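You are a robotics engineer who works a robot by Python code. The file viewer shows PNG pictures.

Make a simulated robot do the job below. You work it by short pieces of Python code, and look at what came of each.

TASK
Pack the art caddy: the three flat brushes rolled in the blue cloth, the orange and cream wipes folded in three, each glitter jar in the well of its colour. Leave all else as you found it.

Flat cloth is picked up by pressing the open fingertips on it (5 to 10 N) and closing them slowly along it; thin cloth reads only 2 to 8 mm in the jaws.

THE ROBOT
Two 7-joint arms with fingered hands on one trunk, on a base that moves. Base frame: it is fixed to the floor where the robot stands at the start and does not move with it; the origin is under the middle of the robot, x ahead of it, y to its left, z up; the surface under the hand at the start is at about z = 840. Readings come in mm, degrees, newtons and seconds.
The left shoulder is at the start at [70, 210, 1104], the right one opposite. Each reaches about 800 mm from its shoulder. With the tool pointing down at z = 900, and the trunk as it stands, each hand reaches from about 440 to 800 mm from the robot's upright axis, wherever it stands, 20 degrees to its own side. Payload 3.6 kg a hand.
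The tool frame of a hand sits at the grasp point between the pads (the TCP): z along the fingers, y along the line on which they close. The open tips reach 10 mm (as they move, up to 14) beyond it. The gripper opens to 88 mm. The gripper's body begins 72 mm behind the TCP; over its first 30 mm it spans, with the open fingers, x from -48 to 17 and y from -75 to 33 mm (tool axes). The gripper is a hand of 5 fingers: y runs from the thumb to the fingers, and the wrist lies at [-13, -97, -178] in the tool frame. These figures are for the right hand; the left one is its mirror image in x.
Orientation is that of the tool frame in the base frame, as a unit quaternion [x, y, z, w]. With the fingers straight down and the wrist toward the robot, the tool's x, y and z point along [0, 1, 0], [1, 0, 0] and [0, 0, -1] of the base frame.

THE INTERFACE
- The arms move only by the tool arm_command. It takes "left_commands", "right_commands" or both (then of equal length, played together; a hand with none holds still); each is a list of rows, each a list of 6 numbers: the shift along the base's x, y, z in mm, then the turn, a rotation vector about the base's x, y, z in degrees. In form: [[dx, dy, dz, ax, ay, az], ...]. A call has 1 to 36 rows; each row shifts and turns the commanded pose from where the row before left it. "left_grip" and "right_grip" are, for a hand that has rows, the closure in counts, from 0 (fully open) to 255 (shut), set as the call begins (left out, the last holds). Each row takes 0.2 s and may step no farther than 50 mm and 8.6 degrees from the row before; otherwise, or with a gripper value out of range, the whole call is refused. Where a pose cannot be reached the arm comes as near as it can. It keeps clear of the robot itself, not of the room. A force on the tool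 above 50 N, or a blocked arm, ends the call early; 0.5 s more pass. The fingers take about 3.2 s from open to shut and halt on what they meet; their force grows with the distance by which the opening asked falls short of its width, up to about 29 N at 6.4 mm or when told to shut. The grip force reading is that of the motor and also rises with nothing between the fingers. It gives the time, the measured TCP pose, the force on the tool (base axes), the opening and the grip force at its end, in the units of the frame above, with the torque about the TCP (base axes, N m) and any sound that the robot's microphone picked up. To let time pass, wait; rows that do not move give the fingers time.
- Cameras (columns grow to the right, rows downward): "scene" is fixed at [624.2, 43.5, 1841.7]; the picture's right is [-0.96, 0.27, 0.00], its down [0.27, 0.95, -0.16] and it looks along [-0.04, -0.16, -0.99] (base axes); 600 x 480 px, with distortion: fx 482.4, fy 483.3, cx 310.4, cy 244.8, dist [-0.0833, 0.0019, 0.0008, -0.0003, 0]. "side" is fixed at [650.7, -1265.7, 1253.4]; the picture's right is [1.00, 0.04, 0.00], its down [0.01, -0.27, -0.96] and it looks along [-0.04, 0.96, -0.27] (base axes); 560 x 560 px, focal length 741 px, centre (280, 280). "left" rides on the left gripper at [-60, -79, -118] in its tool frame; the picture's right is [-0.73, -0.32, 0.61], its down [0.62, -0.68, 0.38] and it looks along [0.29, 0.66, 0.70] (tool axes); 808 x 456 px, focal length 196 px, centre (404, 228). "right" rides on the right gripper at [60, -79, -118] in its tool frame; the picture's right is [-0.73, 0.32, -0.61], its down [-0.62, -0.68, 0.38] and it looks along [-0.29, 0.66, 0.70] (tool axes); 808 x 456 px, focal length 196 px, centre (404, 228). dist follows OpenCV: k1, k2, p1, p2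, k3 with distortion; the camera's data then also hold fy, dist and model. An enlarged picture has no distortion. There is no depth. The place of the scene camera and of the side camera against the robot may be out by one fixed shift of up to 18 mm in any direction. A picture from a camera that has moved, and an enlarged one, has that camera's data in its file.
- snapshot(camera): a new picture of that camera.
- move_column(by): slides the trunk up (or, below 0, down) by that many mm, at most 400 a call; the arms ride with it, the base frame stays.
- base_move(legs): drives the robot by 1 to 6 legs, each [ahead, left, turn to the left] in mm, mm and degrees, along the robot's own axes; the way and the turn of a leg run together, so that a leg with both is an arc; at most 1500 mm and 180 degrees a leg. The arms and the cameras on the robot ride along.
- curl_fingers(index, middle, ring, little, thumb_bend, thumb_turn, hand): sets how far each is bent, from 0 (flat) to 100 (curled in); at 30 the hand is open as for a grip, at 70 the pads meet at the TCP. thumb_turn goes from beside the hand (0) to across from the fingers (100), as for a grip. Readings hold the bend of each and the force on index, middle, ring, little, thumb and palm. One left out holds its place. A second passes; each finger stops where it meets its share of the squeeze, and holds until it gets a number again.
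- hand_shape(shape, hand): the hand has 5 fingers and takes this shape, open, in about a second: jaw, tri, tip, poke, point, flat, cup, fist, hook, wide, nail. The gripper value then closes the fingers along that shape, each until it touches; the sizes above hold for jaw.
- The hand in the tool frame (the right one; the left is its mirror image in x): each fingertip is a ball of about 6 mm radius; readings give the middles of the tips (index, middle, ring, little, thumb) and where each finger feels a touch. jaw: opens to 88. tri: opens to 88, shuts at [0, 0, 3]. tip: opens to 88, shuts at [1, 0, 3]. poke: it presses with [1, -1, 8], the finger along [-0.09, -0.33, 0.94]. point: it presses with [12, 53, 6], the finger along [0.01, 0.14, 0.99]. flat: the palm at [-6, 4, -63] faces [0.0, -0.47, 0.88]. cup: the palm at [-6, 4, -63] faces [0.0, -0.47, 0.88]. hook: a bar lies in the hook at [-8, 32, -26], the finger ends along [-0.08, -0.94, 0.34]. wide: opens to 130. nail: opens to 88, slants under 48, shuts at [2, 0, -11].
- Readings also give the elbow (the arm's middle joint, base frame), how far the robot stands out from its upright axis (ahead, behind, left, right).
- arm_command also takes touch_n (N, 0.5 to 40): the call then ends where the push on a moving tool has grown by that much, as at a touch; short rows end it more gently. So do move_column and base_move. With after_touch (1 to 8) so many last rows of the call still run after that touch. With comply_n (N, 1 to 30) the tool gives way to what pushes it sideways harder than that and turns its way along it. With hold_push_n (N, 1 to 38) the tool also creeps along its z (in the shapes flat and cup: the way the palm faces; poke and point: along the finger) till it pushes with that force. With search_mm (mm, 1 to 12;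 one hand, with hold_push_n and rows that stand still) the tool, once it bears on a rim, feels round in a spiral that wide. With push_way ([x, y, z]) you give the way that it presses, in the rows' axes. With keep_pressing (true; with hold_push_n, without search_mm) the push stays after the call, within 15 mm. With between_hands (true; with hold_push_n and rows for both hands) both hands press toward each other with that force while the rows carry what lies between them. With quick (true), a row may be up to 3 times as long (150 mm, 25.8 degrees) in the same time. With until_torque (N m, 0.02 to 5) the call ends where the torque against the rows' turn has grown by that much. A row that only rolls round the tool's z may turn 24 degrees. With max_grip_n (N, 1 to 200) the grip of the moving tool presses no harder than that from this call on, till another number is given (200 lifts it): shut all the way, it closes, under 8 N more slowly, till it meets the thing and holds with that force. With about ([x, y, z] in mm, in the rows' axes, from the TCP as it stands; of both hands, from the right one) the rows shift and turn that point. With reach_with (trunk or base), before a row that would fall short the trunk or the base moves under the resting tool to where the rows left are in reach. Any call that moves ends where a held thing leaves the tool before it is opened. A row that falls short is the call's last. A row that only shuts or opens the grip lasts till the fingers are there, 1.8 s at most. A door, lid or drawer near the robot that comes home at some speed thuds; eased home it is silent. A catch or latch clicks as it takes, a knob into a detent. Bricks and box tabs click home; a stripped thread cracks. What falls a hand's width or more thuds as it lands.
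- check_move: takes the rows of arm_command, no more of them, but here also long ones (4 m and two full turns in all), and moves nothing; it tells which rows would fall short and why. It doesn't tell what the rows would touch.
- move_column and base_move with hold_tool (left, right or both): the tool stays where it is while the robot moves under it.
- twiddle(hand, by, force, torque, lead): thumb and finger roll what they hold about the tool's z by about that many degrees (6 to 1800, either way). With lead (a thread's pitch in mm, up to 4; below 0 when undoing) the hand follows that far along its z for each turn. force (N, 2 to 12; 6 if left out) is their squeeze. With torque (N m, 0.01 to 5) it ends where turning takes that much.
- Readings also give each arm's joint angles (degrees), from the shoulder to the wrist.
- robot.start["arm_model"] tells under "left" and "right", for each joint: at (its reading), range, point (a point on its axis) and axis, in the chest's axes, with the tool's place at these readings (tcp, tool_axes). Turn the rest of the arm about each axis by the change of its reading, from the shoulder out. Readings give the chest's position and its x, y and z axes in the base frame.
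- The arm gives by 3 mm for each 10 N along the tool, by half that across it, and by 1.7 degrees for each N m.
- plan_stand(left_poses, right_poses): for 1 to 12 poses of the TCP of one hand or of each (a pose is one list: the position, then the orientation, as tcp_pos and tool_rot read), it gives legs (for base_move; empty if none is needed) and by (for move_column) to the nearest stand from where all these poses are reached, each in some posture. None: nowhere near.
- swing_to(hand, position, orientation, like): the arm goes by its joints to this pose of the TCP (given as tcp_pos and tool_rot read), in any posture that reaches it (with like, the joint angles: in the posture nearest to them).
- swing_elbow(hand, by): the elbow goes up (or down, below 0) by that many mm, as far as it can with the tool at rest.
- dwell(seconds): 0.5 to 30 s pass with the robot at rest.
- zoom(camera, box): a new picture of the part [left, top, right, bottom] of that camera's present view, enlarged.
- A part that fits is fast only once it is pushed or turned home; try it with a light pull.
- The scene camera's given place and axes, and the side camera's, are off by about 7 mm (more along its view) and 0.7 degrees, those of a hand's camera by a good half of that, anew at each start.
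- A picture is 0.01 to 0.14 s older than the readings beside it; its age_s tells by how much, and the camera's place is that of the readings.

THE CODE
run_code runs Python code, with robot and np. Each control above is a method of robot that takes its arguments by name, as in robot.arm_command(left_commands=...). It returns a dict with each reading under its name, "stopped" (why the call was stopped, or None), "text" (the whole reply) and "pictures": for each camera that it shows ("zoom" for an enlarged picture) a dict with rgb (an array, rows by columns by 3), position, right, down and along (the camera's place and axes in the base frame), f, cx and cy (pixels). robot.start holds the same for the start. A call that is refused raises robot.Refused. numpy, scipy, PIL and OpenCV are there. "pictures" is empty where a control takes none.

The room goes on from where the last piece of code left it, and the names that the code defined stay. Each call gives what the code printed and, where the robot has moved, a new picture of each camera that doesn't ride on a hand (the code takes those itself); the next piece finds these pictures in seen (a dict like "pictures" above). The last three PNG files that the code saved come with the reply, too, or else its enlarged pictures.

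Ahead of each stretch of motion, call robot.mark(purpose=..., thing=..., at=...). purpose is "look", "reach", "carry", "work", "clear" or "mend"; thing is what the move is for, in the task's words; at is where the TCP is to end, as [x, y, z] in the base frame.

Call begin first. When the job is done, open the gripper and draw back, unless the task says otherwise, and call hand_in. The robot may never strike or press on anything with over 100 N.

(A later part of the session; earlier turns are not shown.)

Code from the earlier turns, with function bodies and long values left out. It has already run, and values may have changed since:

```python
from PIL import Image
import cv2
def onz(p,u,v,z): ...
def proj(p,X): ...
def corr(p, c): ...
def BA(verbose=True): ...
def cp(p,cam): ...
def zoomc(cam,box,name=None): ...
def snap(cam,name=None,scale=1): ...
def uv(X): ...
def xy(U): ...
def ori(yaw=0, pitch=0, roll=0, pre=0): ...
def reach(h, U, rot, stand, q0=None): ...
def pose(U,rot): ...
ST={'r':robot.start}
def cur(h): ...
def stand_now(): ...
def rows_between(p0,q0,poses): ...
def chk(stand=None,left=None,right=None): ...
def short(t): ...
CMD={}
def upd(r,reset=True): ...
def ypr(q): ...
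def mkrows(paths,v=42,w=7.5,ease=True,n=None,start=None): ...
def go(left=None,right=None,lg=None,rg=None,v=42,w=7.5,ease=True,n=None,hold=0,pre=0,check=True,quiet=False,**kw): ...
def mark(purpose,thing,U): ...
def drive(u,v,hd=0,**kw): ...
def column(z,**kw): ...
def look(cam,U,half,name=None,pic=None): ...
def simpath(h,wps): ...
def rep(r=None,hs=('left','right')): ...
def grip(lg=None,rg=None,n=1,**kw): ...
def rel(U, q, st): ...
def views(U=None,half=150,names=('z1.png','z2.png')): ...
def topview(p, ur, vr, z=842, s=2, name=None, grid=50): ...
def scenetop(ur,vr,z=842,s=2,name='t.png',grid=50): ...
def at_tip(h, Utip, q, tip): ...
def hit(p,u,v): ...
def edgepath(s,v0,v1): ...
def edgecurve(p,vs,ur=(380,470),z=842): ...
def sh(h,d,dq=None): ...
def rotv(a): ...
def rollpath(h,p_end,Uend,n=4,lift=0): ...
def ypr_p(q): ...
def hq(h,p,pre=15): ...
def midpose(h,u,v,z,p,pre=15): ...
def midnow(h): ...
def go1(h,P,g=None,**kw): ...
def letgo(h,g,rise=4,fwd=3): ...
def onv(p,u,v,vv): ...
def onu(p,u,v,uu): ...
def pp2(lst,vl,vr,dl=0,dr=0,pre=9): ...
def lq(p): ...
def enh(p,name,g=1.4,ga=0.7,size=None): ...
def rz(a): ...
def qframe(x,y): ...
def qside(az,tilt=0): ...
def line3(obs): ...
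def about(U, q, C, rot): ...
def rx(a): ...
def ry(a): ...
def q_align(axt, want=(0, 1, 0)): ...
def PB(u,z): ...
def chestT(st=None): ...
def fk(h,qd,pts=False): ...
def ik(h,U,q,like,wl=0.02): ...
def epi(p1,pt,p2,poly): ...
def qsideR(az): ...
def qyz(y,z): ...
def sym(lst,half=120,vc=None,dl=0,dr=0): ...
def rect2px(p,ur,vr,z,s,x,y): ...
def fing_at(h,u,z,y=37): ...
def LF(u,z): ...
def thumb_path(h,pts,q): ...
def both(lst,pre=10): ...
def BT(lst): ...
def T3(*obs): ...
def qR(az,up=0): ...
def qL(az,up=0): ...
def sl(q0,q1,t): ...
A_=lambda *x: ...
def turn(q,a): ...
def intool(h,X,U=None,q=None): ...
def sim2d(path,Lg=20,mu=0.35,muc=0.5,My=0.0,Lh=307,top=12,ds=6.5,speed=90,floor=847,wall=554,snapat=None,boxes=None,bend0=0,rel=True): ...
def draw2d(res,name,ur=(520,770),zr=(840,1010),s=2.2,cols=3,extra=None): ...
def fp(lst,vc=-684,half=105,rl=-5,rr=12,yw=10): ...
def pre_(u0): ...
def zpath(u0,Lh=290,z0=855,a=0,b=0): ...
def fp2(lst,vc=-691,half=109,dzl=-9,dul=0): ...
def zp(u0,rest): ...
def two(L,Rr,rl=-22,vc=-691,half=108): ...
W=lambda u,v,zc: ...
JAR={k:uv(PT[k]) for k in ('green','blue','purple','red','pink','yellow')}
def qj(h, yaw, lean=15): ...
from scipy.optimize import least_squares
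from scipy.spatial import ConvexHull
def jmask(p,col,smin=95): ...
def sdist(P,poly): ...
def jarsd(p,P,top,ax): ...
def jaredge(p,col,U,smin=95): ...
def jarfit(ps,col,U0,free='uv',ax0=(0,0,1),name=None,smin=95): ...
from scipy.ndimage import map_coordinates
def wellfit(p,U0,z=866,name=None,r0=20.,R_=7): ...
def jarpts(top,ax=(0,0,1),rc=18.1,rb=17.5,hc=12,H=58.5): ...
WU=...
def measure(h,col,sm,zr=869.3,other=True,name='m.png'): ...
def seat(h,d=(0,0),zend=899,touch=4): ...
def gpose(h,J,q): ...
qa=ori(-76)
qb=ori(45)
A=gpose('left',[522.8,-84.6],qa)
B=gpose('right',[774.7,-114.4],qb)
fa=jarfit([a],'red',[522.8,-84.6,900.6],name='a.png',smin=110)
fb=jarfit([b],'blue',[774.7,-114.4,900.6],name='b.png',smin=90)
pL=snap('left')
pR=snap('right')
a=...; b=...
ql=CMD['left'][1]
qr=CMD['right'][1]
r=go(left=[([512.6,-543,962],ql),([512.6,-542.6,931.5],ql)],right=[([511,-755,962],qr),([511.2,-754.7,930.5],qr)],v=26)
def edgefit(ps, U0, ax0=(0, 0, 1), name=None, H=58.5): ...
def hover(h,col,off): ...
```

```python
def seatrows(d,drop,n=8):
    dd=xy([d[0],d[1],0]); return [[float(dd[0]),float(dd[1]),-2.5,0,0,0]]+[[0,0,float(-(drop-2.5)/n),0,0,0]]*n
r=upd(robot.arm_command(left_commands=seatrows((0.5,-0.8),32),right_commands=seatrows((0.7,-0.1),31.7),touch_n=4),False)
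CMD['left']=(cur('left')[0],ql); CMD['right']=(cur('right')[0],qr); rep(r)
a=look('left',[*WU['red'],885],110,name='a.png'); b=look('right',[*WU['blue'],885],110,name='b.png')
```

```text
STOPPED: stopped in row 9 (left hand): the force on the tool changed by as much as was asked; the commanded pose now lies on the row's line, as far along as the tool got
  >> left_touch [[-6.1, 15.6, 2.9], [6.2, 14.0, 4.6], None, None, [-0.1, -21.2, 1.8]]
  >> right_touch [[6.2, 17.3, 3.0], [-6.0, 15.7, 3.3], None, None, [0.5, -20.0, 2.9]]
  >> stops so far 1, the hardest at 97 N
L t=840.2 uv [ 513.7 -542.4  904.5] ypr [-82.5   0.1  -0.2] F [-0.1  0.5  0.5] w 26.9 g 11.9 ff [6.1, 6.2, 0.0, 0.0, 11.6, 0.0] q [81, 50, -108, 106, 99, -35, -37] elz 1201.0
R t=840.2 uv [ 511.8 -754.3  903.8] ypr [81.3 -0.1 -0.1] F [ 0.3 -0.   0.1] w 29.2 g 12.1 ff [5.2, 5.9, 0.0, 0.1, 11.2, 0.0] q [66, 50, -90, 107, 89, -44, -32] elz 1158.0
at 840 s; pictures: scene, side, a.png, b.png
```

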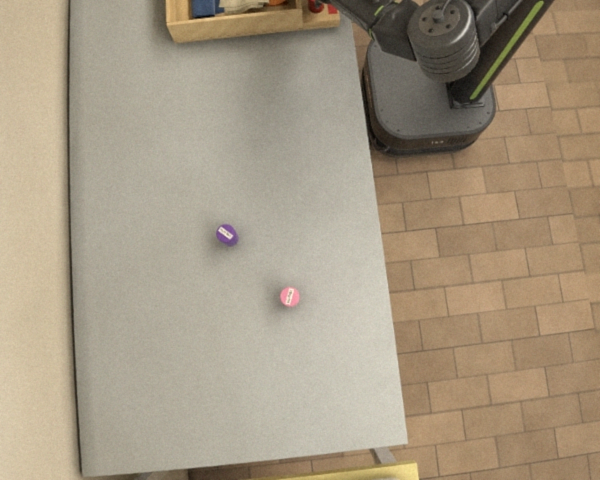

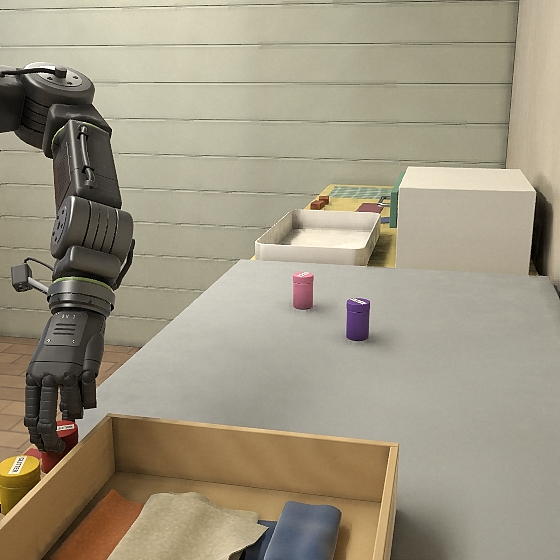

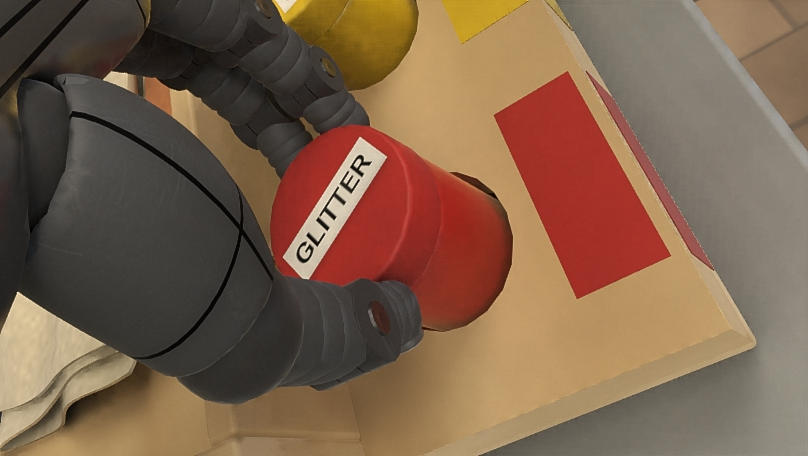

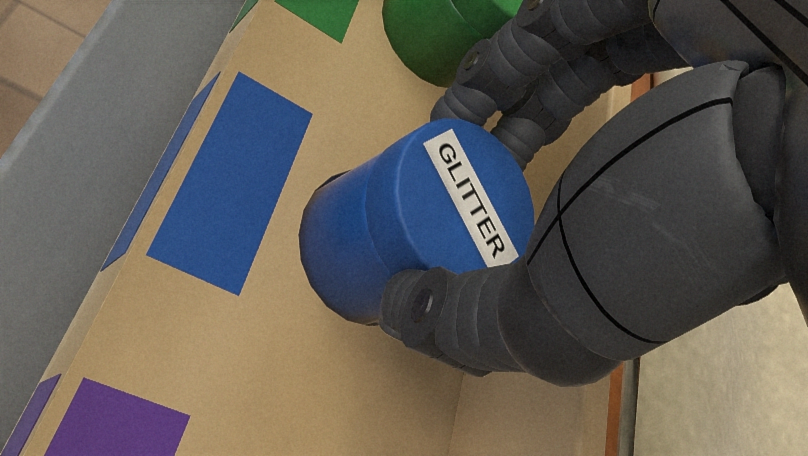

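```python
for st in [(130,-70,0,1245),(130,-110,0,1245)]:
    print(st,short(chk(st,[([634,105,1000],ori(-60)),([634,105,897],ori(-60))],[([747,-32,1000],ori(50)),([747,-32,897],ori(50))])))
for st in [(70,-830,0,1245),(70,-800,0,1245)]:
    l=[([512,-640,1000],ori(-82))]*3+[([512,-901,1000],ori(-82)),([512,-901,903],ori(-82))]
    rr=[([511,-826,1000],ori(82)),([511,-826,903],ori(82)),([511,-826,960],ori(82)),([480,-1075,1000],ori(70)),([480,-1075,1000],ori(70))]
    print(st,short(chk(st,l,rr)))
for z in(840,780,720):
    print(z,[np.round(uv(onz(pL,x/1.4,y/1.4,z))).tolist() for x,y in[(625,172),(528,55),(598,170),(505,35),(470,85)]])
p=snap('left'); enh(p,'l.png',1.2,0.8,1.6); enh(pR,'r.png',1.2,0.8,1.6)
```

```text
(130, -70, 0, 1245) every row is in reach
(130, -110, 0, 1245) every row is in reach
(70, -830, 0, 1245) every row is in reach
(70, -800, 0, 1245) every row is in reach
840 [[402.0, -915.0, 840.0], [397.0, -2050.0, 840.0], [434.0, -977.0, 840.0], [420.0, -2922.0, 840.0], [760.0, -2829.0, 840.0]]
780 [[395.0, -1008.0, 780.0], [388.0, -2387.0, 780.0], [433.0, -1084.0, 780.0], [416.0, -3447.0, 780.0], [829.0, -3335.0, 780.0]]
720 [[387.0, -1102.0, 720.0], [379.0, -2725.0, 720.0], [432.0, -1191.0, 720.0], [412.0, -3973.0, 720.0], [898.0, -3840.0, 720.0]]
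at 840 s; pictures: scene, side, l.png, r.png
```

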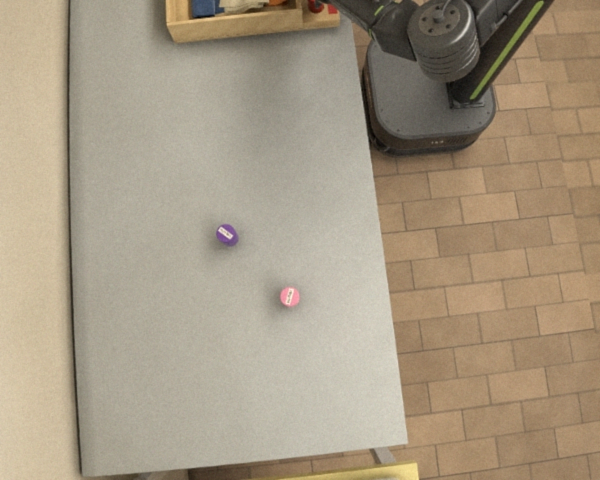

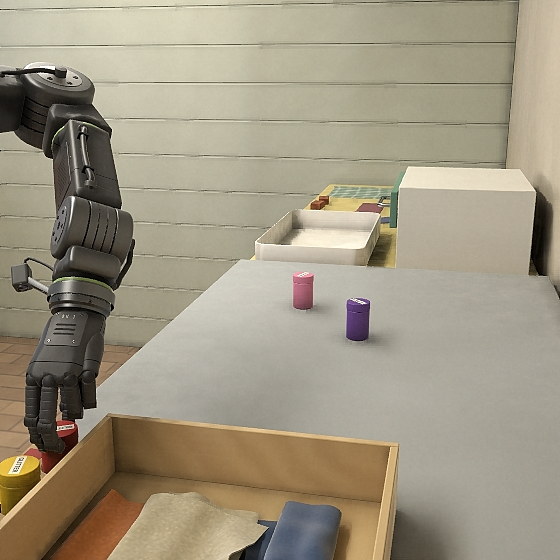

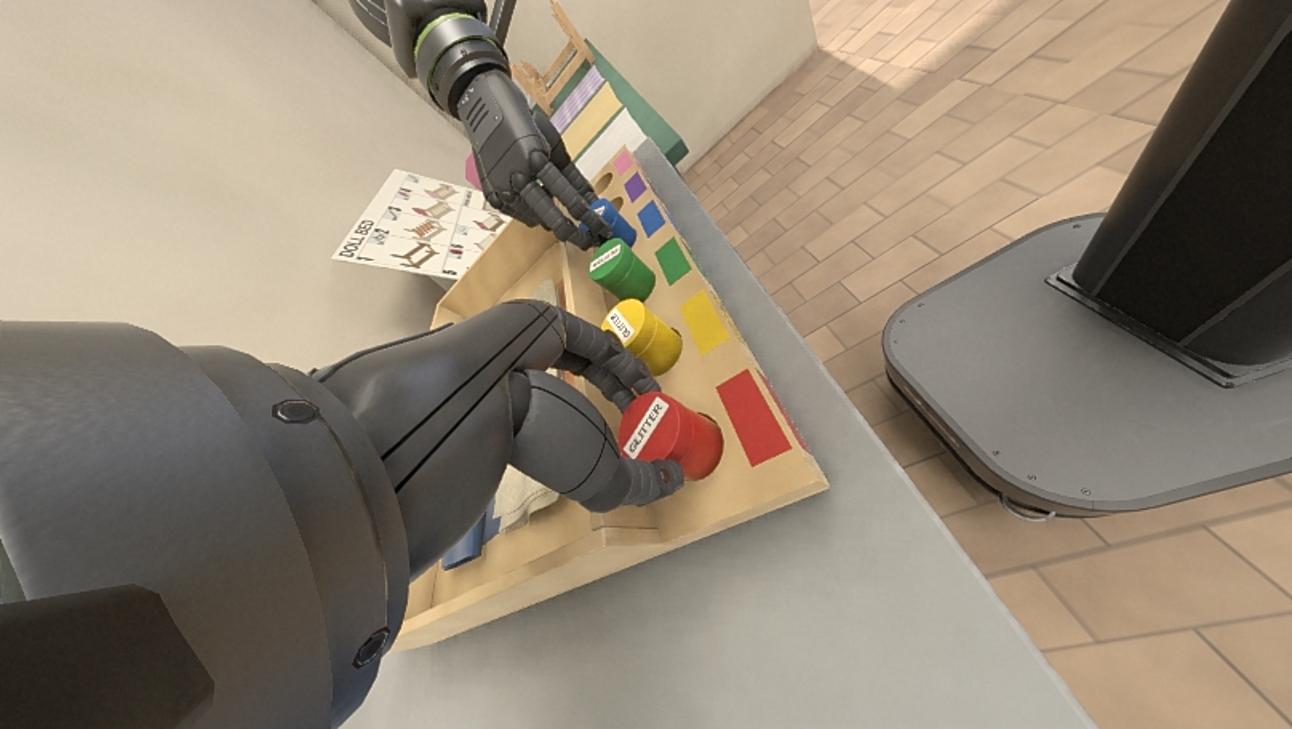

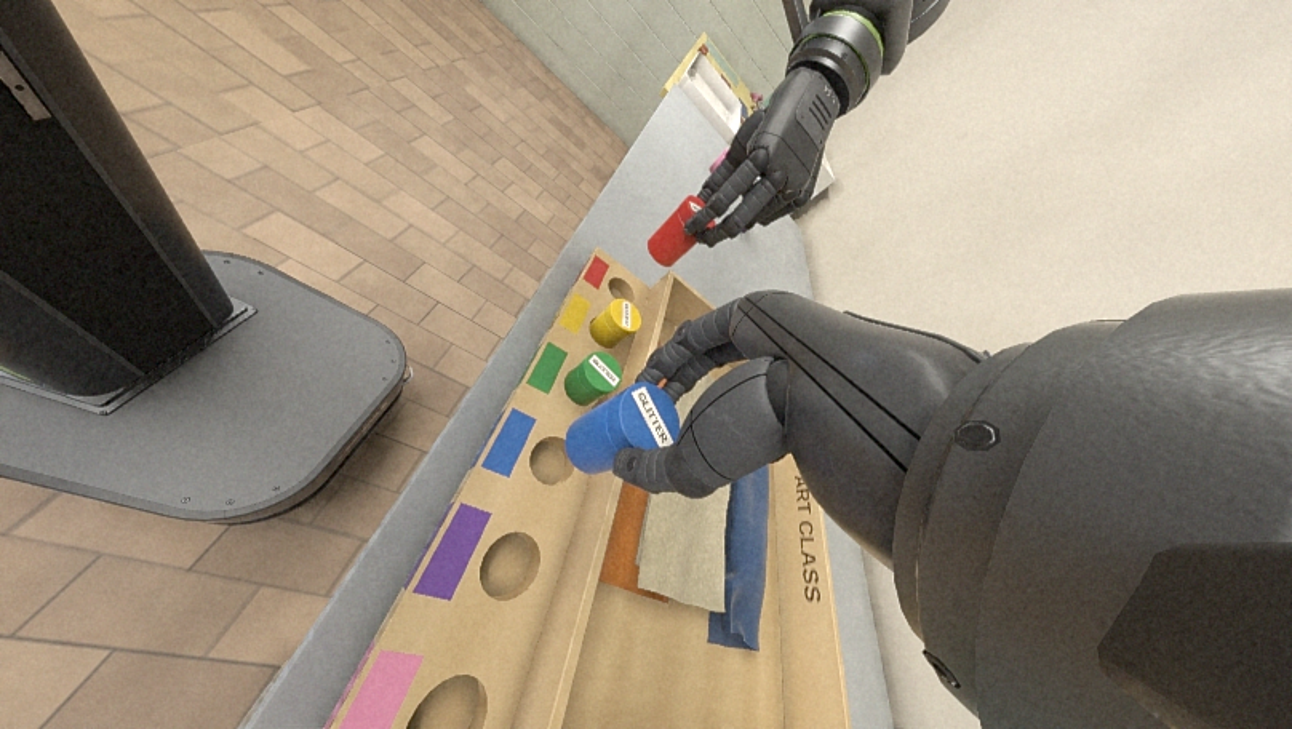

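```python
UL=CMD['left'][0]; UR=CMD['right'][0]
mark('clear','red and blue glitter jars',[573,-456,990])
r=grip(lg=120,rg=120,n=1)
assert min(ST['r']['left_gripper_width'],ST['r']['right_gripper_width'])>40
r=go(left=[(UL+[0,0,32],ql),([520,-530,972],ori(-79)),([550,-488,990],ori(-68)),([573,-456,990],ori(-60))],
     right=[(UR+[0,0,32],qr),([532,-742,972],ori(78)),([620,-660,990],ori(62)),([686,-593,990],ori(50))],v=38)
assert not r['stopped']
a=look('right',[509,-647,885],130,name='a.png')
mark('reach','pink and purple glitter jars',JAR['pink']+[0,0,-5])
r=drive(130,-90,0)
F={}
for h,col,sm in(('left','pink',60),('right','purple',80)):
    J=np.r_[JAR[col][:2],900.6]; a=look(h,J-[0,0,30],70)
    F[col]=jarfit([a],col,J,'uv',name=col+'.png',smin=sm); print(col,JAR[col],F[col])
```

```text
>> left_mean force [0.09, 0.45, -0.28]
  >> right_mean force [0.06, -0.19, 0.03]
  >> stops so far 1, the hardest at 97 N
L t=841.9 uv [ 513.6 -542.3  904.3] ypr [-82.5   0.1  -0.2] F [ 0.2  0.5 -0.4] w 46.9 g 0.1 ff [0.1, 0.0, 0.0, 0.0, 0.0, 0.0] q [81, 50, -108, 106, 99, -35, -37] elz 1201.0
R t=841.9 uv [ 511.8 -754.3  904.1] ypr [81.3 -0.1 -0.1] F [-0.2 -0.2  0.3] w 46.6 g 0.1 ff [0.1, 0.0, 0.0, 0.0, 0.0, 0.0] q [66, 50, -90, 107, 89, -44, -32] elz 1158.0
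  >> stops so far 1, the hardest at 97 N
L t=845.4 uv [ 572.9 -455.   989.7] ypr [-60.1  -0.1   0.1] F [ 0.1  0.  -0.4] w 46.9 g 0.1 ff [0.0, 0.1, 0.0, 0.1, 0.0, 0.0] q [91, 62, -105, 106, 99, -40, -22] elz 1241.0
R t=845.4 uv [ 686.3 -593.   990. ] ypr [50.1  0.2 -0.2] F [-0.3 -0.5 -0.1] w 46.6 g 0.0 ff [0.0, 0.0, 0.0, 0.0, 0.0, 0.0] q [79, 12, -87, 68, 76, -50, 6] elz 1191.0
stand [ 130.9  -94.6   -0.3 1245.9]
  >> stops so far 1, the hardest at 97 N
L t=849.0 uv [634.4 100.2 989.8] ypr [-60.2  -0.2   0.2] F [ 0.2  1.  -0.6] w 46.9 g 0.0 ff [0.0, 0.1, 0.0, 0.0, 0.1, 0.0] q [91, 61, -105, 107, 99, -40, -22] elz 1241.0
R t=849.0 uv [747.8 -37.8 990.2] ypr [50.   0.1 -0. ] F [-0.3  0.1  0.2] w 46.6 g 0.0 ff [0.0, 0.0, 0.0, 0.0, 0.0, 0.0] q [79, 12, -87, 68, 76, -50, 6] elz 1191.0
pink [633.9 104.7 901.9] (array([632.9, 104.2, 900.6]), array([0., 0.]), 0.07, 0.0)
purple [747.4 -32.  901.7] (array([747.2, -31.5, 900.6]), array([0., 0.]), 0.36, -0.36)
at 849 s; pictures: scene, side, a.png, pink.png, purple.png
```

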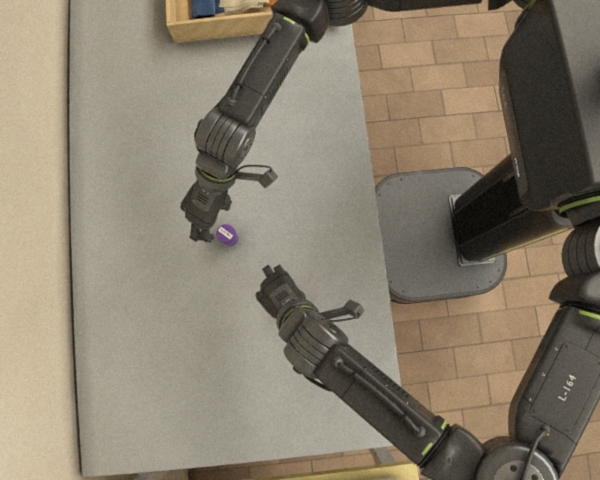

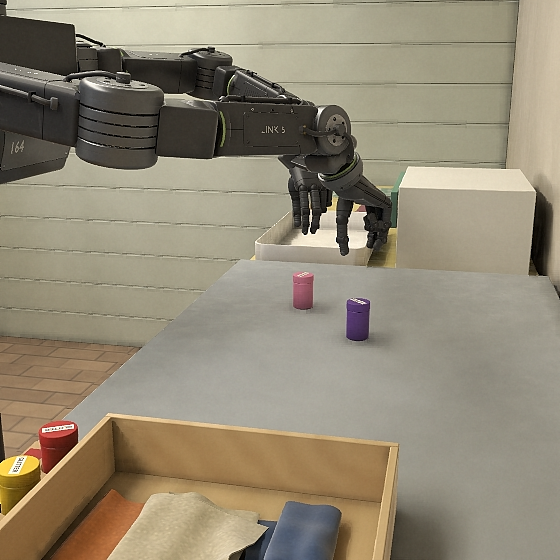

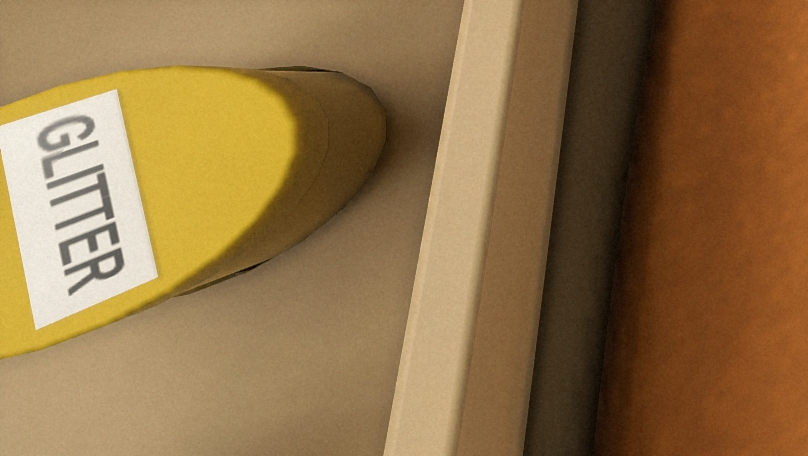

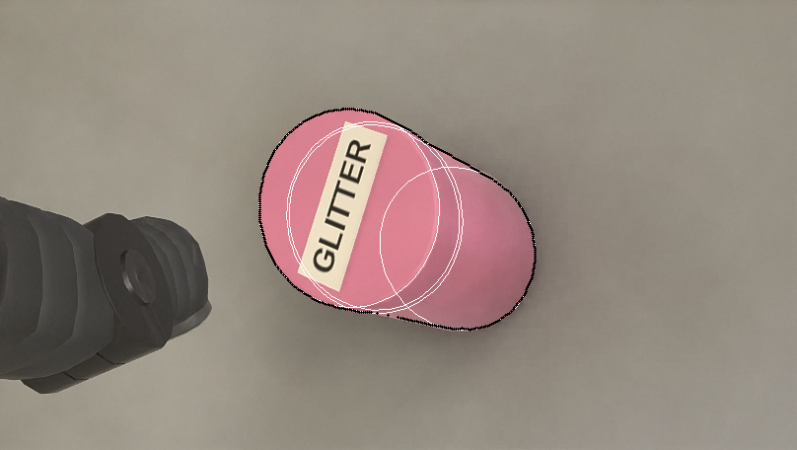

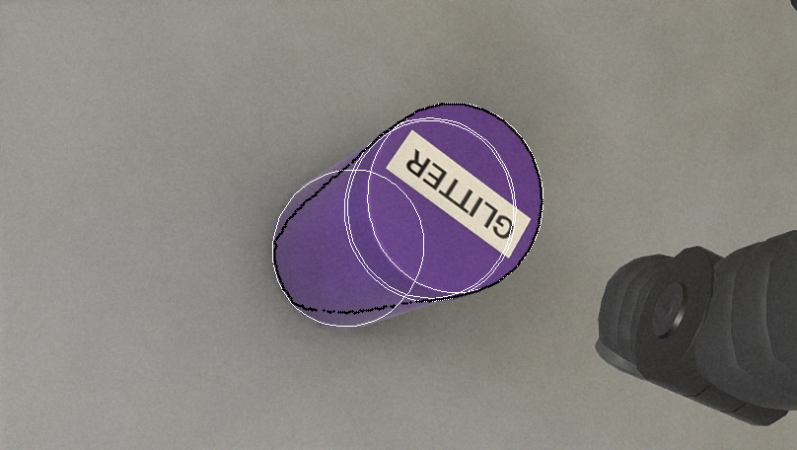

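```python
qa=ori(-60); qb=ori(50)
A=gpose('left',F['pink'][0],qa); B=gpose('right',F['purple'][0],qb); print(A,B)
r=go(left=[(A+[0,0,45],qa),(A+[0,0,25],qa),(A,qa)],right=[(B+[0,-1,45],qb),(B+[0,0,25],qb),(B,qb)],lg=93,rg=93,v=26)
a=look('left',A-[0,0,25],110);b=look('right',B-[0,0,25],110)
fa=jarfit([a],'pink',F['pink'][0],name='a.png',smin=60); fb=jarfit([b],'purple',F['purple'][0],name='b.png',smin=65); print(fa,fb,intool('left',fa[0]),intool('right',fb[0]))
assert not r['stopped'] and np.abs(intool('left',fa[0])[:2]).max()<4.5 and np.abs(intool('right',fb[0])[:2]).max()<4.5
r=grip(lg=255,rg=255,n=1,max_grip_n=12)
```

```text
[634.5 103.  896.8] [748.4 -30.8 896.8]
  >> stops so far 1, the hardest at 97 N
L t=850.7 uv [634.2 104.5 896.2] ypr [-60.2  -0.1   0.1] F [0.5 0.2 0.2] w 55.4 g 0.1 ff [0.0, 0.0, 0.1, 0.0, 0.0, 0.0] q [80, 57, -108, 99, 97, -30, -28] elz 1205.0
R t=850.7 uv [748.5 -29.4 896.3] ypr [50.   0.2 -0.1] F [-0.2 -0.   0.2] w 54.7 g 0.0 ff [0.0, 0.1, 0.1, 0.0, 0.1, 0.1] q [70, 7, -88, 56, 73, -42, 1] elz 1141.0
(array([633.2, 105.1, 900.6]), array([0., 0.]), 0.18, -0.18) (array([747.5, -30.8, 900.6]), array([0., 0.]), 0.46, -0.46) [-0.6 -1.1 -4.4] [-0.1 -1.7 -4.3]
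  >> left_mean force [0.66, 0.12, 0.35]
  >> left_touch [[-7.0, 16.4, 3.2], [5.1, 16.9, 3.0], None, None, [0.1, -19.1, 2.7]]
  >> right_mean force [-0.25, -0.09, 0.25]
  >> right_touch [[6.5, 16.2, 2.6], [-5.9, 16.4, 3.3], None, None, [-1.0, -19.5, 2.2]]
  >> stops so far 1, the hardest at 97 N
L t=852.8 uv [634.6 104.5 896.1] ypr [-60.2  -0.1   0.1] F [0.6 0.3 0.3] w 27.9 g 10.3 ff [5.0, 4.7, 0.0, 0.0, 9.8, 0.1] q [80, 57, -108, 99, 97, -30, -28] elz 1205.0
R t=852.8 uv [748.7 -29.4 896.3] ypr [50.   0.2 -0.2] F [-0.4 -0.1  0.4] w 30.9 g 11.9 ff [5.0, 6.1, 0.0, 0.0, 10.8, 0.1] q [70, 7, -88, 56, 73, -42, 1] elz 1141.0
at 853 s; pictures: scene, side, a.png, b.png
```

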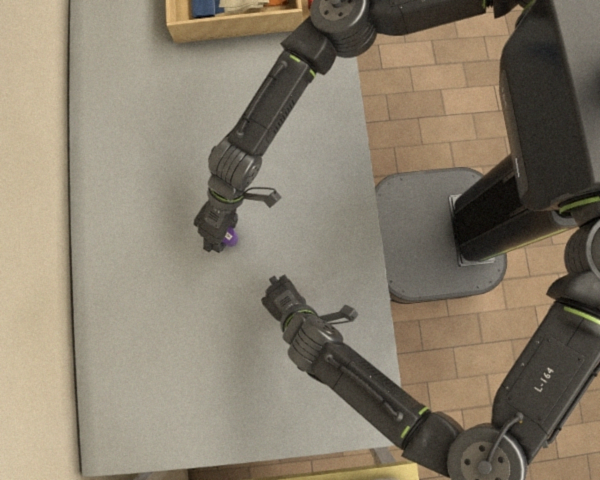

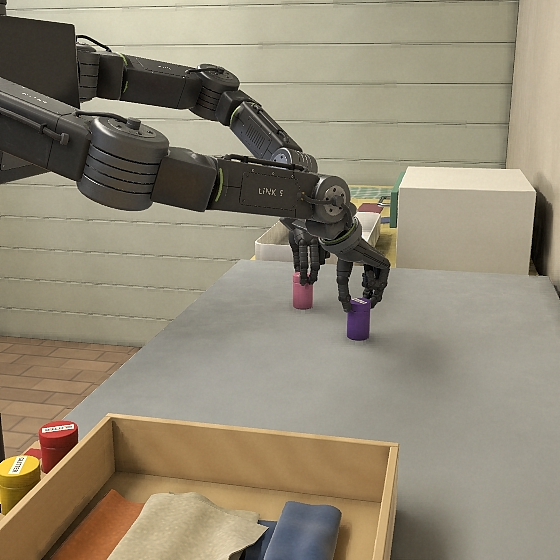

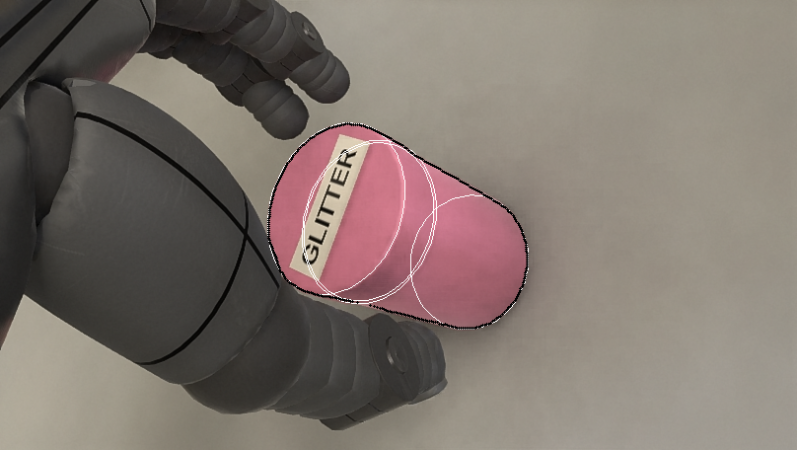

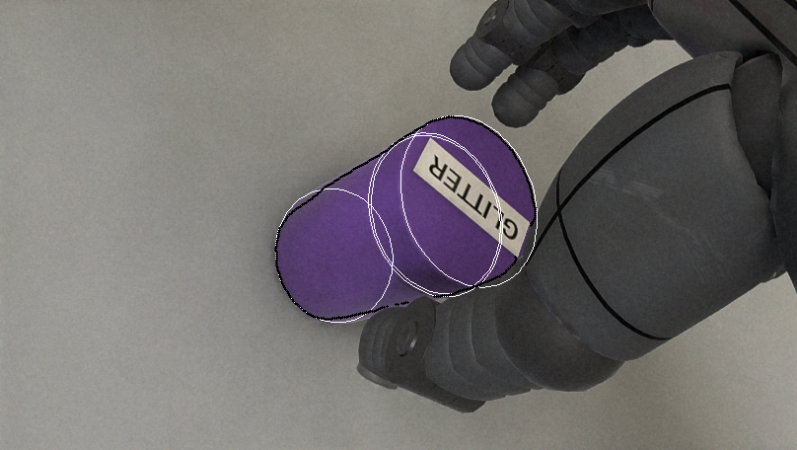

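```python
mark('carry','purple and pink glitter jars',[510.5,-825,904])
r=go(left=[(A+[0,0,22],qa),(A+[-6,-4,72],ori(-63)),([606,80,998],ori(-74)),([591,66,1000],ori(-82))],
     right=[(B+[0,0,22],qb),(B+[-15,-10,75],ori(53)),([660,-85,1000],ori(68)),([586,-114,1000],ori(82))],v=36,w=6)
assert not r['stopped'] and all(sum(t is not None for t in ST['r'][h+'_touch'])==3 for h in('left','right'))
r=drive(55,-803,0)
pL=snap('left'); pR=snap('right'); enh(pL,'l.png',1.2,0.8,1.4)
for cam,pp in(('left',pL),('right',pR)):
    for col in('purple','pink'):
        try:
            p=look(cam,[*WU[col],869.3],60,pic=pp); print(cam,col,wellfit(p,WU[col],869.3,None,r0=19,R_=6))
        except Exception as e: print(cam,col,'fail')
OFF={}
for h,col,sm in(('left','pink',60),('right','purple',60)):
    U,q=cur(h); top=U+[0,0,4.5]
    a=look('left',top-[0,0,30],110 if h=='left' else 70,pic=pL); b=look('right',top-[0,0,30],110 if h=='right' else 70,pic=pR)
    f=jarfit([a,b],col,top,'uvz',smin=sm); e=edgefit([a,b],f[0],name=h+'.png'); OFF[h]=e[0][:2]-U[:2]
    print(h,U,f,e,OFF[h],jarfit([a,b],col,top,'uvzt',smin=sm))
```

```text
>> left_touch [[-6.7, 16.0, 4.0], [6.4, 16.1, 3.2], None, None, [-0.4, -19.2, 2.7]]
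  >> right_touch [[6.1, 15.6, 2.6], [-5.7, 17.2, 2.6], None, None, [-0.9, -18.9, 2.1]]
  >> stops so far 1, the hardest at 97 N
L t=855.3 uv [591.   67.  999.8] ypr [-82.2  -0.1  -0.1] F [ 0.3  0.4 -1.1] w 27.9 g 11.7 ff [5.8, 5.4, 0.0, 0.0, 11.9, 0.1] q [88, 60, -100, 110, 110, -49, -43] elz 1235.0
R t=855.3 uv [ 586.1 -112.9  999.9] ypr [81.8  0.1  0.1] F [ 0.5 -0.1 -0.4] w 30.6 g 12.1 ff [4.9, 6.6, 0.0, 0.0, 11.1, 0.1] q [76, 39, -85, 108, 88, -54, -16] elz 1186.0
stand [  50.5 -777.5   -0.8 1246.2]
  >> left_touch [[-6.6, 16.3, 3.8], [5.8, 16.2, 2.6], None, None, [0.4, -18.8, 3.1]]
  >> right_touch [[5.2, 15.6, 3.2], [-7.0, 17.9, 3.0], None, None, [-0.8, -19.0, 2.1]]
  >> stops so far 1, the hardest at 97 N
L t=859.5 uv [ 510.9 -624.4 1000. ] ypr [-82.7  -0.   -0.1] F [ 0.1  0.6 -1.1] w 27.9 g 12.3 ff [6.8, 5.5, 0.0, 0.1, 12.4, 0.1] q [88, 60, -100, 110, 110, -49, -43] elz 1235.0
R t=859.5 uv [ 504.4 -804.7 1000.1] ypr [81.4  0.1  0.1] F [-0.4  0.3 -0.7] w 30.6 g 11.8 ff [4.4, 6.2, 0.0, 0.0, 11.0, 0.0] q [76, 39, -85, 108, 88, -54, -16] elz 1187.0
left purple (array([ 509.7, -826.9]), np.float64(19.0), 66, 0.1)
left pink (array([ 509.7, -899. ]), np.float64(19.2), 44, 0.15)
right purple (array([ 509.5, -826.6]), np.float64(19.0), 83, 0.09)
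right pink (array([ 509.6, -898.2]), np.float64(19.0), 83, 0.09)
left [ 510.9 -624.4 1000. ] (array([ 508.8, -622.6, 1005. ]), array([0., 0.]), 0.37, -0.33) (array([ 509.1, -622.9,  946.5]), 0.2) [-1.8  1.5] (array([ 508.8, -623.3, 1004.6]), array([-0.1, -2. ]), 0.29, -0.26)
right [ 504.4 -804.7 1000.1] (array([ 504.3, -804.9, 1004.6]), array([0., 0.]), 0.46, -0.29) (array([ 504.1, -805.5,  946.8]), 0.21) [-0.3 -0.8] (array([ 504.6, -805.2, 1004.6]), array([ 0.6, -0.7]), 0.38, -0.22)
at 860 s; pictures: scene, side, l.png, left.png, right.png
```

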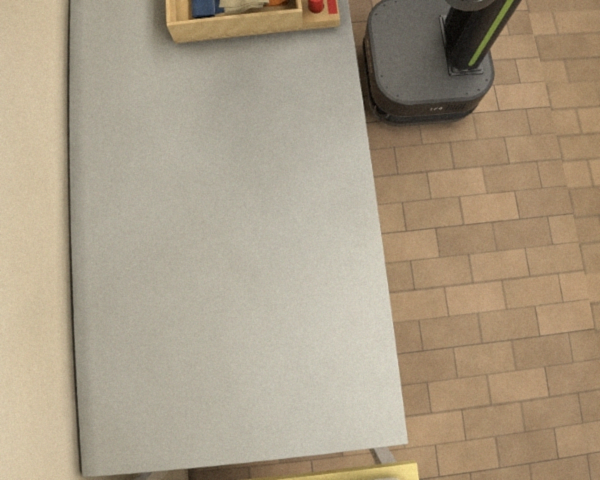

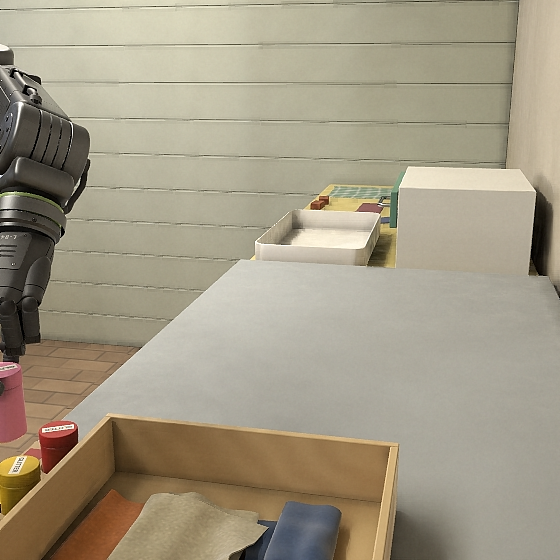

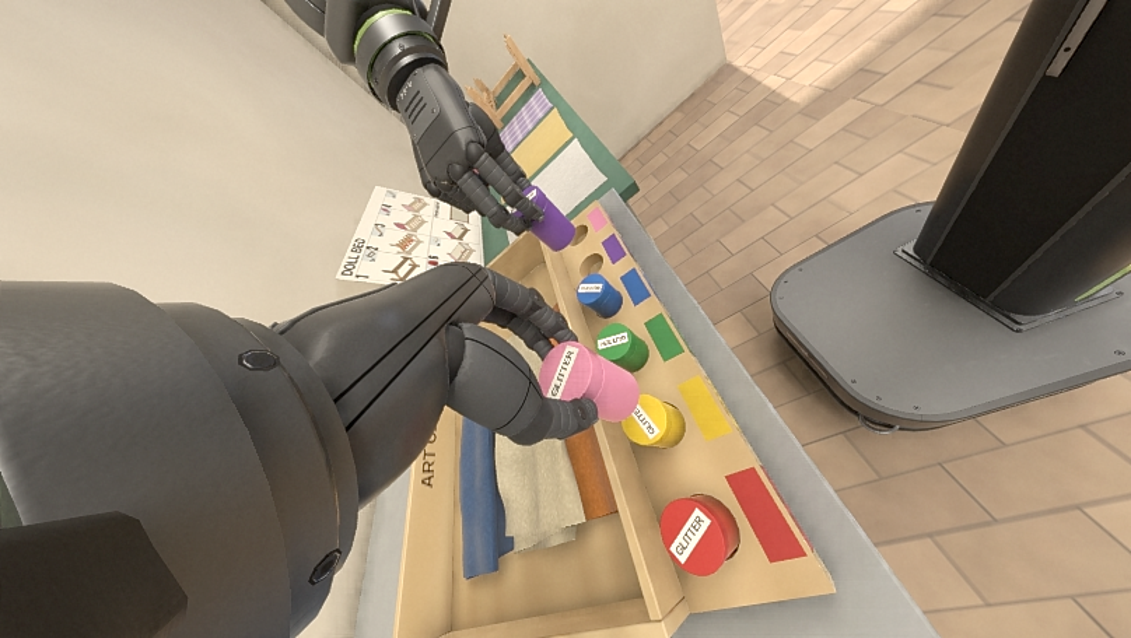

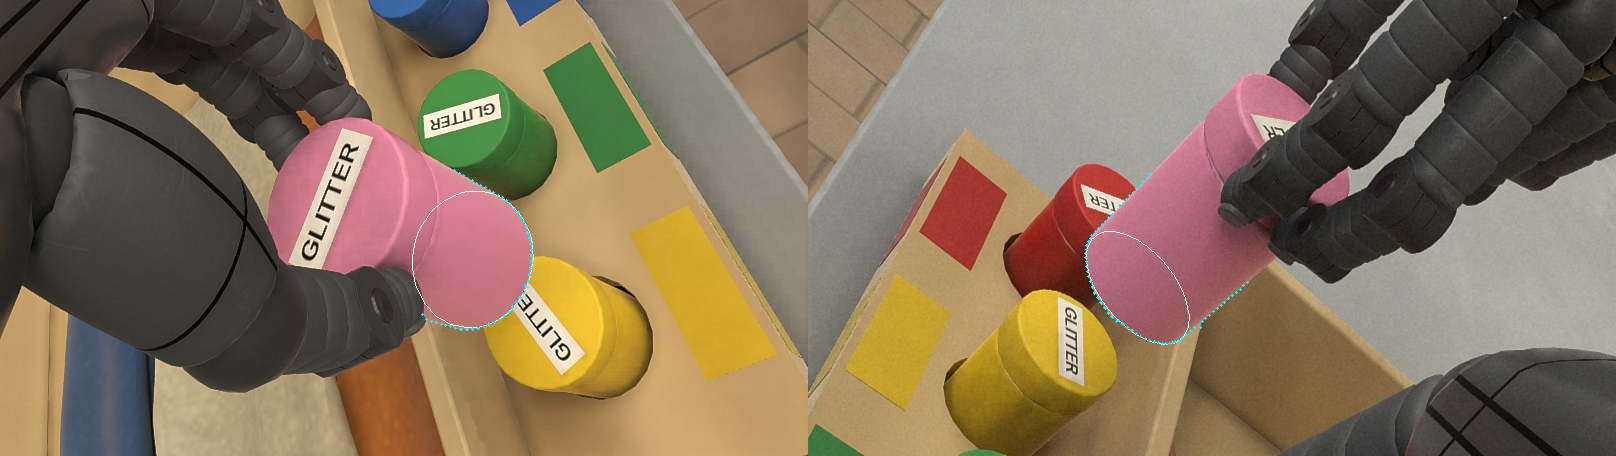

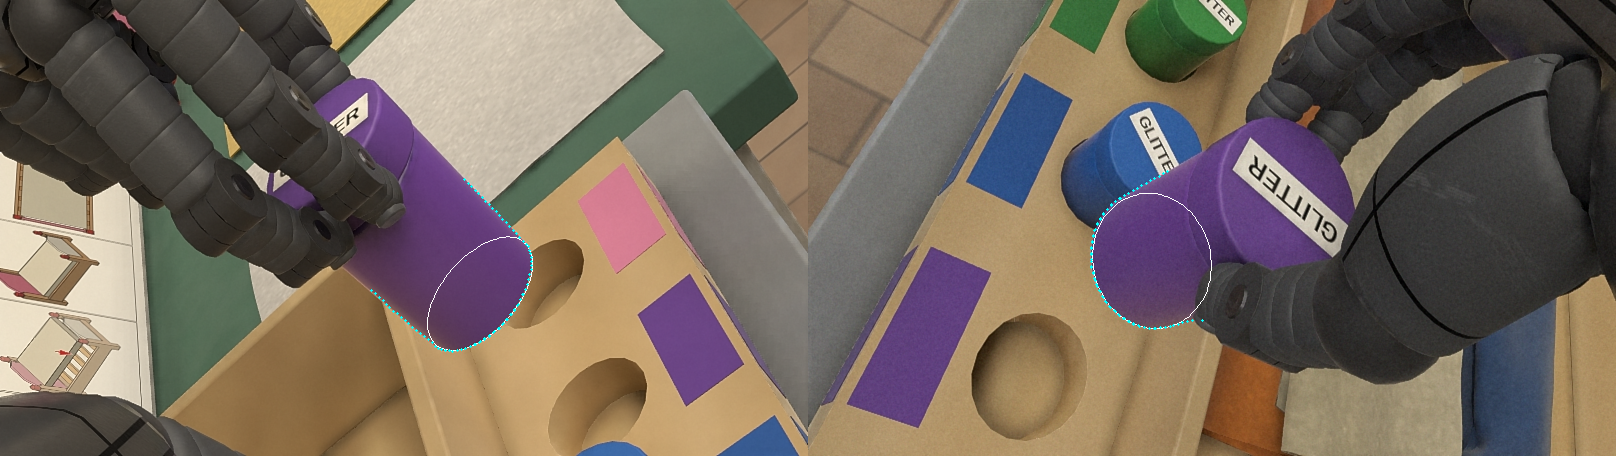

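```python
ql=CMD['left'][1]; qr=CMD['right'][1]
l=[([511,-624,1000],ql)]*3+[([511.4,-899.8,975],ql),([511.4,-899.8,900],ql)]
rr=[([510,-826,1000],qr),([510,-826,903],qr),([510,-826,960],qr),([490,-1070,1000],ori(72)),([490,-1070,1000],ori(72))]
print(short(chk(None,l,rr)))
mark('carry','purple glitter jar',[509.8,-825.8,904])
r=go(right=[([509.3,-824,965],qr),([509.8,-825.8,931],qr)],v=26)
hover('right','purple',OFF['right'])
```

```text
every row is in reach
  >> left_touch [[-6.6, 15.9, 3.5], [5.9, 16.5, 2.9], None, None, [0.5, -19.1, 2.5]]
  >> right_touch [[4.7, 16.4, 2.7], [-6.9, 17.5, 3.5], None, None, [-1.0, -18.6, 1.7]]
  >> stops so far 1, the hardest at 97 N
R t=861.6 uv [ 510.  -825.1  930.9] ypr [81.4  0.1  0.1] F [ 0.1 -0.6 -0.1] w 30.3 g 11.6 ff [4.4, 6.3, 0.0, 0.0, 11.0, 0.0] q [68, 40, -87, 103, 86, -49, -24] elz 1154.0
right TCP [ 510.  -825.1  930.9] expected [ 509.7 -825.9] jar bottom (array([ 509.7, -826.2,  878. ]), 0.14)
  well (array([ 509.6, -826.2]), np.float64(19.0), 37, 0.09)
  well (array([ 509.7, -826.6]), np.float64(18.9), 30, 0.21)
at 862 s; pictures: scene, side, right.png
```

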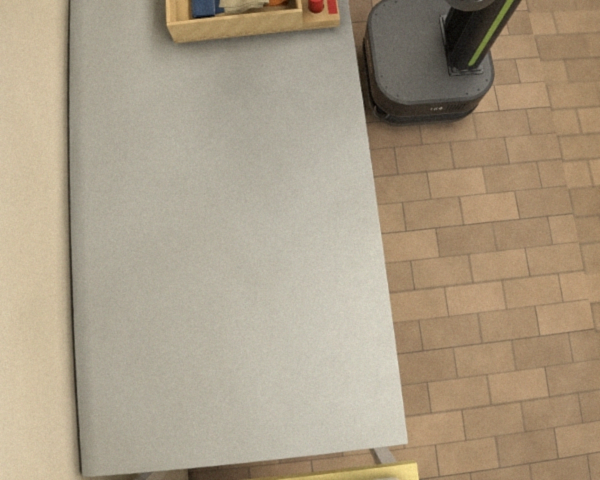

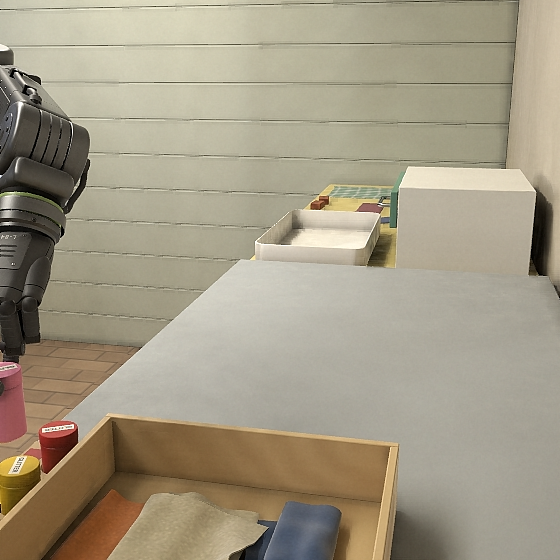

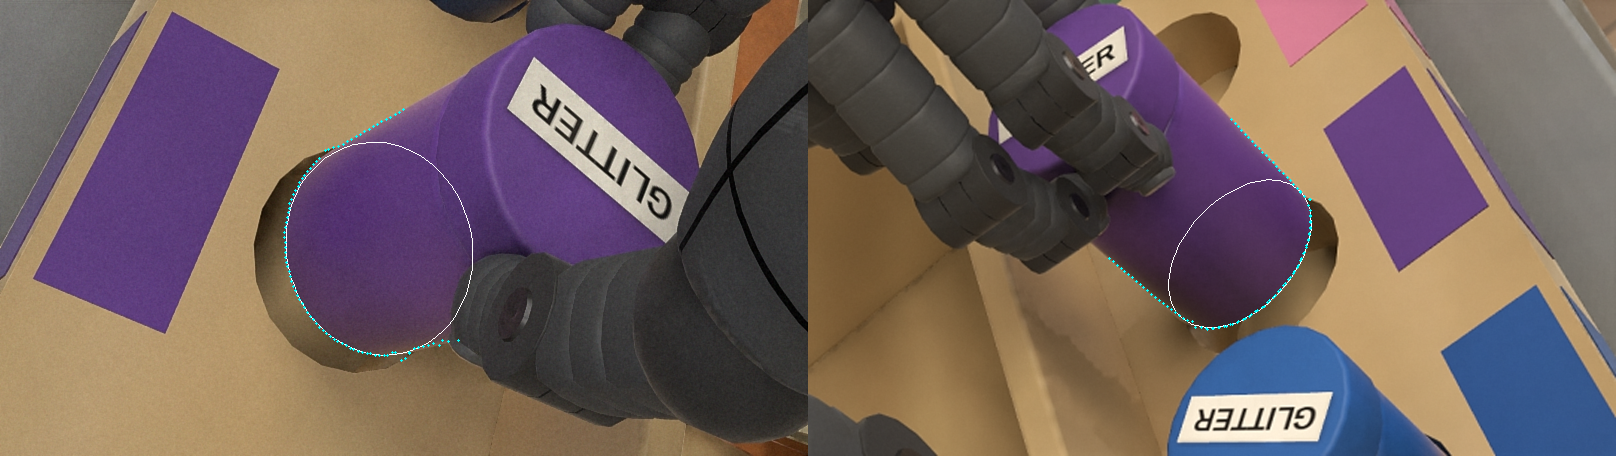

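```python
r=seat('right',(-0.2,-0.1))
assert r['stopped'] and cur('right')[0][2]<906
U=CMD['right'][0]
mark('clear','purple glitter jar',[490,-1075,1000])
r=grip(rg=120,n=1)
assert ST['r']['right_gripper_width']>40
mark('carry','pink glitter jar',[511.4,-899.8,904])
r=go(right=[(U+[0,0,32],qr),([507,-860,978],qr),([497,-1000,1000],ori(77)),([491,-1068,1000],ori(74)),([490,-1075,1000],ori(74))],
     left=[([511,-630,1000],ql),([511,-675,1000],ql),([511.3,-822,996],ql),([511.4,-895,963],ql),([511.4,-899.8,931],ql)],v=34)
hover('left','pink',OFF['left'])
```

```text
STOPPED: stopped in row 8 (right hand): the force on the tool changed by as much as was asked; the commanded pose now lies on the row's line, as far along as the tool got
  >> left_touch [[-7.1, 15.5, 4.4], [7.3, 16.5, 3.2], None, None, [-0.2, -19.1, 2.9]]
  >> right_touch [[4.8, 16.2, 3.9], [-6.5, 17.2, 2.3], None, None, [-0.6, -19.6, 0.9]]
  >> stops so far 1, the hardest at 97 N
R t=864.0 uv [ 510.4 -824.2  903.6] ypr [81.4  0.1  0.1] F [0.1 0.1 0.9] w 30.3 g 12.6 ff [4.7, 6.5, 0.1, 0.0, 11.4, 0.0] q [65, 39, -88, 101, 84, -46, -26] elz 1140.0
  >> left_mean force [-0.3, -0.08, -0.78]
  >> left_touch [[-5.6, 16.3, 4.3], [6.2, 15.5, 2.4], None, None, [-0.6, -19.3, 3.1]]
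  >> right_mean force [0.11, -0.18, 0.72]
  >> stops so far 1, the hardest at 97 N
R t=865.7 uv [ 510.4 -824.5  903.4] ypr [81.4  0.1  0.1] F [ 0.  -0.7  0.6] w 45.9 g 0.1 ff [0.0, 0.1, 0.0, 0.1, 0.0, 0.1] q [65, 39, -88, 101, 84, -46, -26] elz 1140.0
  >> left_touch [[-6.5, 16.7, 3.7], [6.3, 15.9, 2.9], None, None, [0.5, -19.2, 2.6]]
  >> stops so far 1, the hardest at 97 N
L t=869.4 uv [ 511.9 -899.8  930.9] ypr [-82.7  -0.   -0.1] F [-0.1  0.3 -0.7] w 27.9 g 12.3 ff [6.9, 5.5, 0.0, 0.0, 12.4, 0.0] q [83, 12, -105, 88, 87, -36, -7] elz 1200.0
R t=869.4 uv [  490.  -1075.3   999.4] ypr [73.7 -0.4 -0. ] F [0.1 0.  0. ] w 45.9 g 0.1 ff [0.1, 0.1, 0.0, 0.1, 0.0, 0.0] q [68, 77, -77, 107, 113, -59, -55] elz 1217.0
left TCP [ 511.9 -899.8  930.9] expected [ 510.1 -898.3] jar bottom (array([ 510.4, -898.2,  877.6]), 0.12)
  well (array([ 510.1, -898.8]), np.float64(19.0), 27, 0.08)
  well (array([ 509.7, -898.8]), np.float64(19.1), 45, 0.09)
at 869 s; pictures: scene, side, left.png
```

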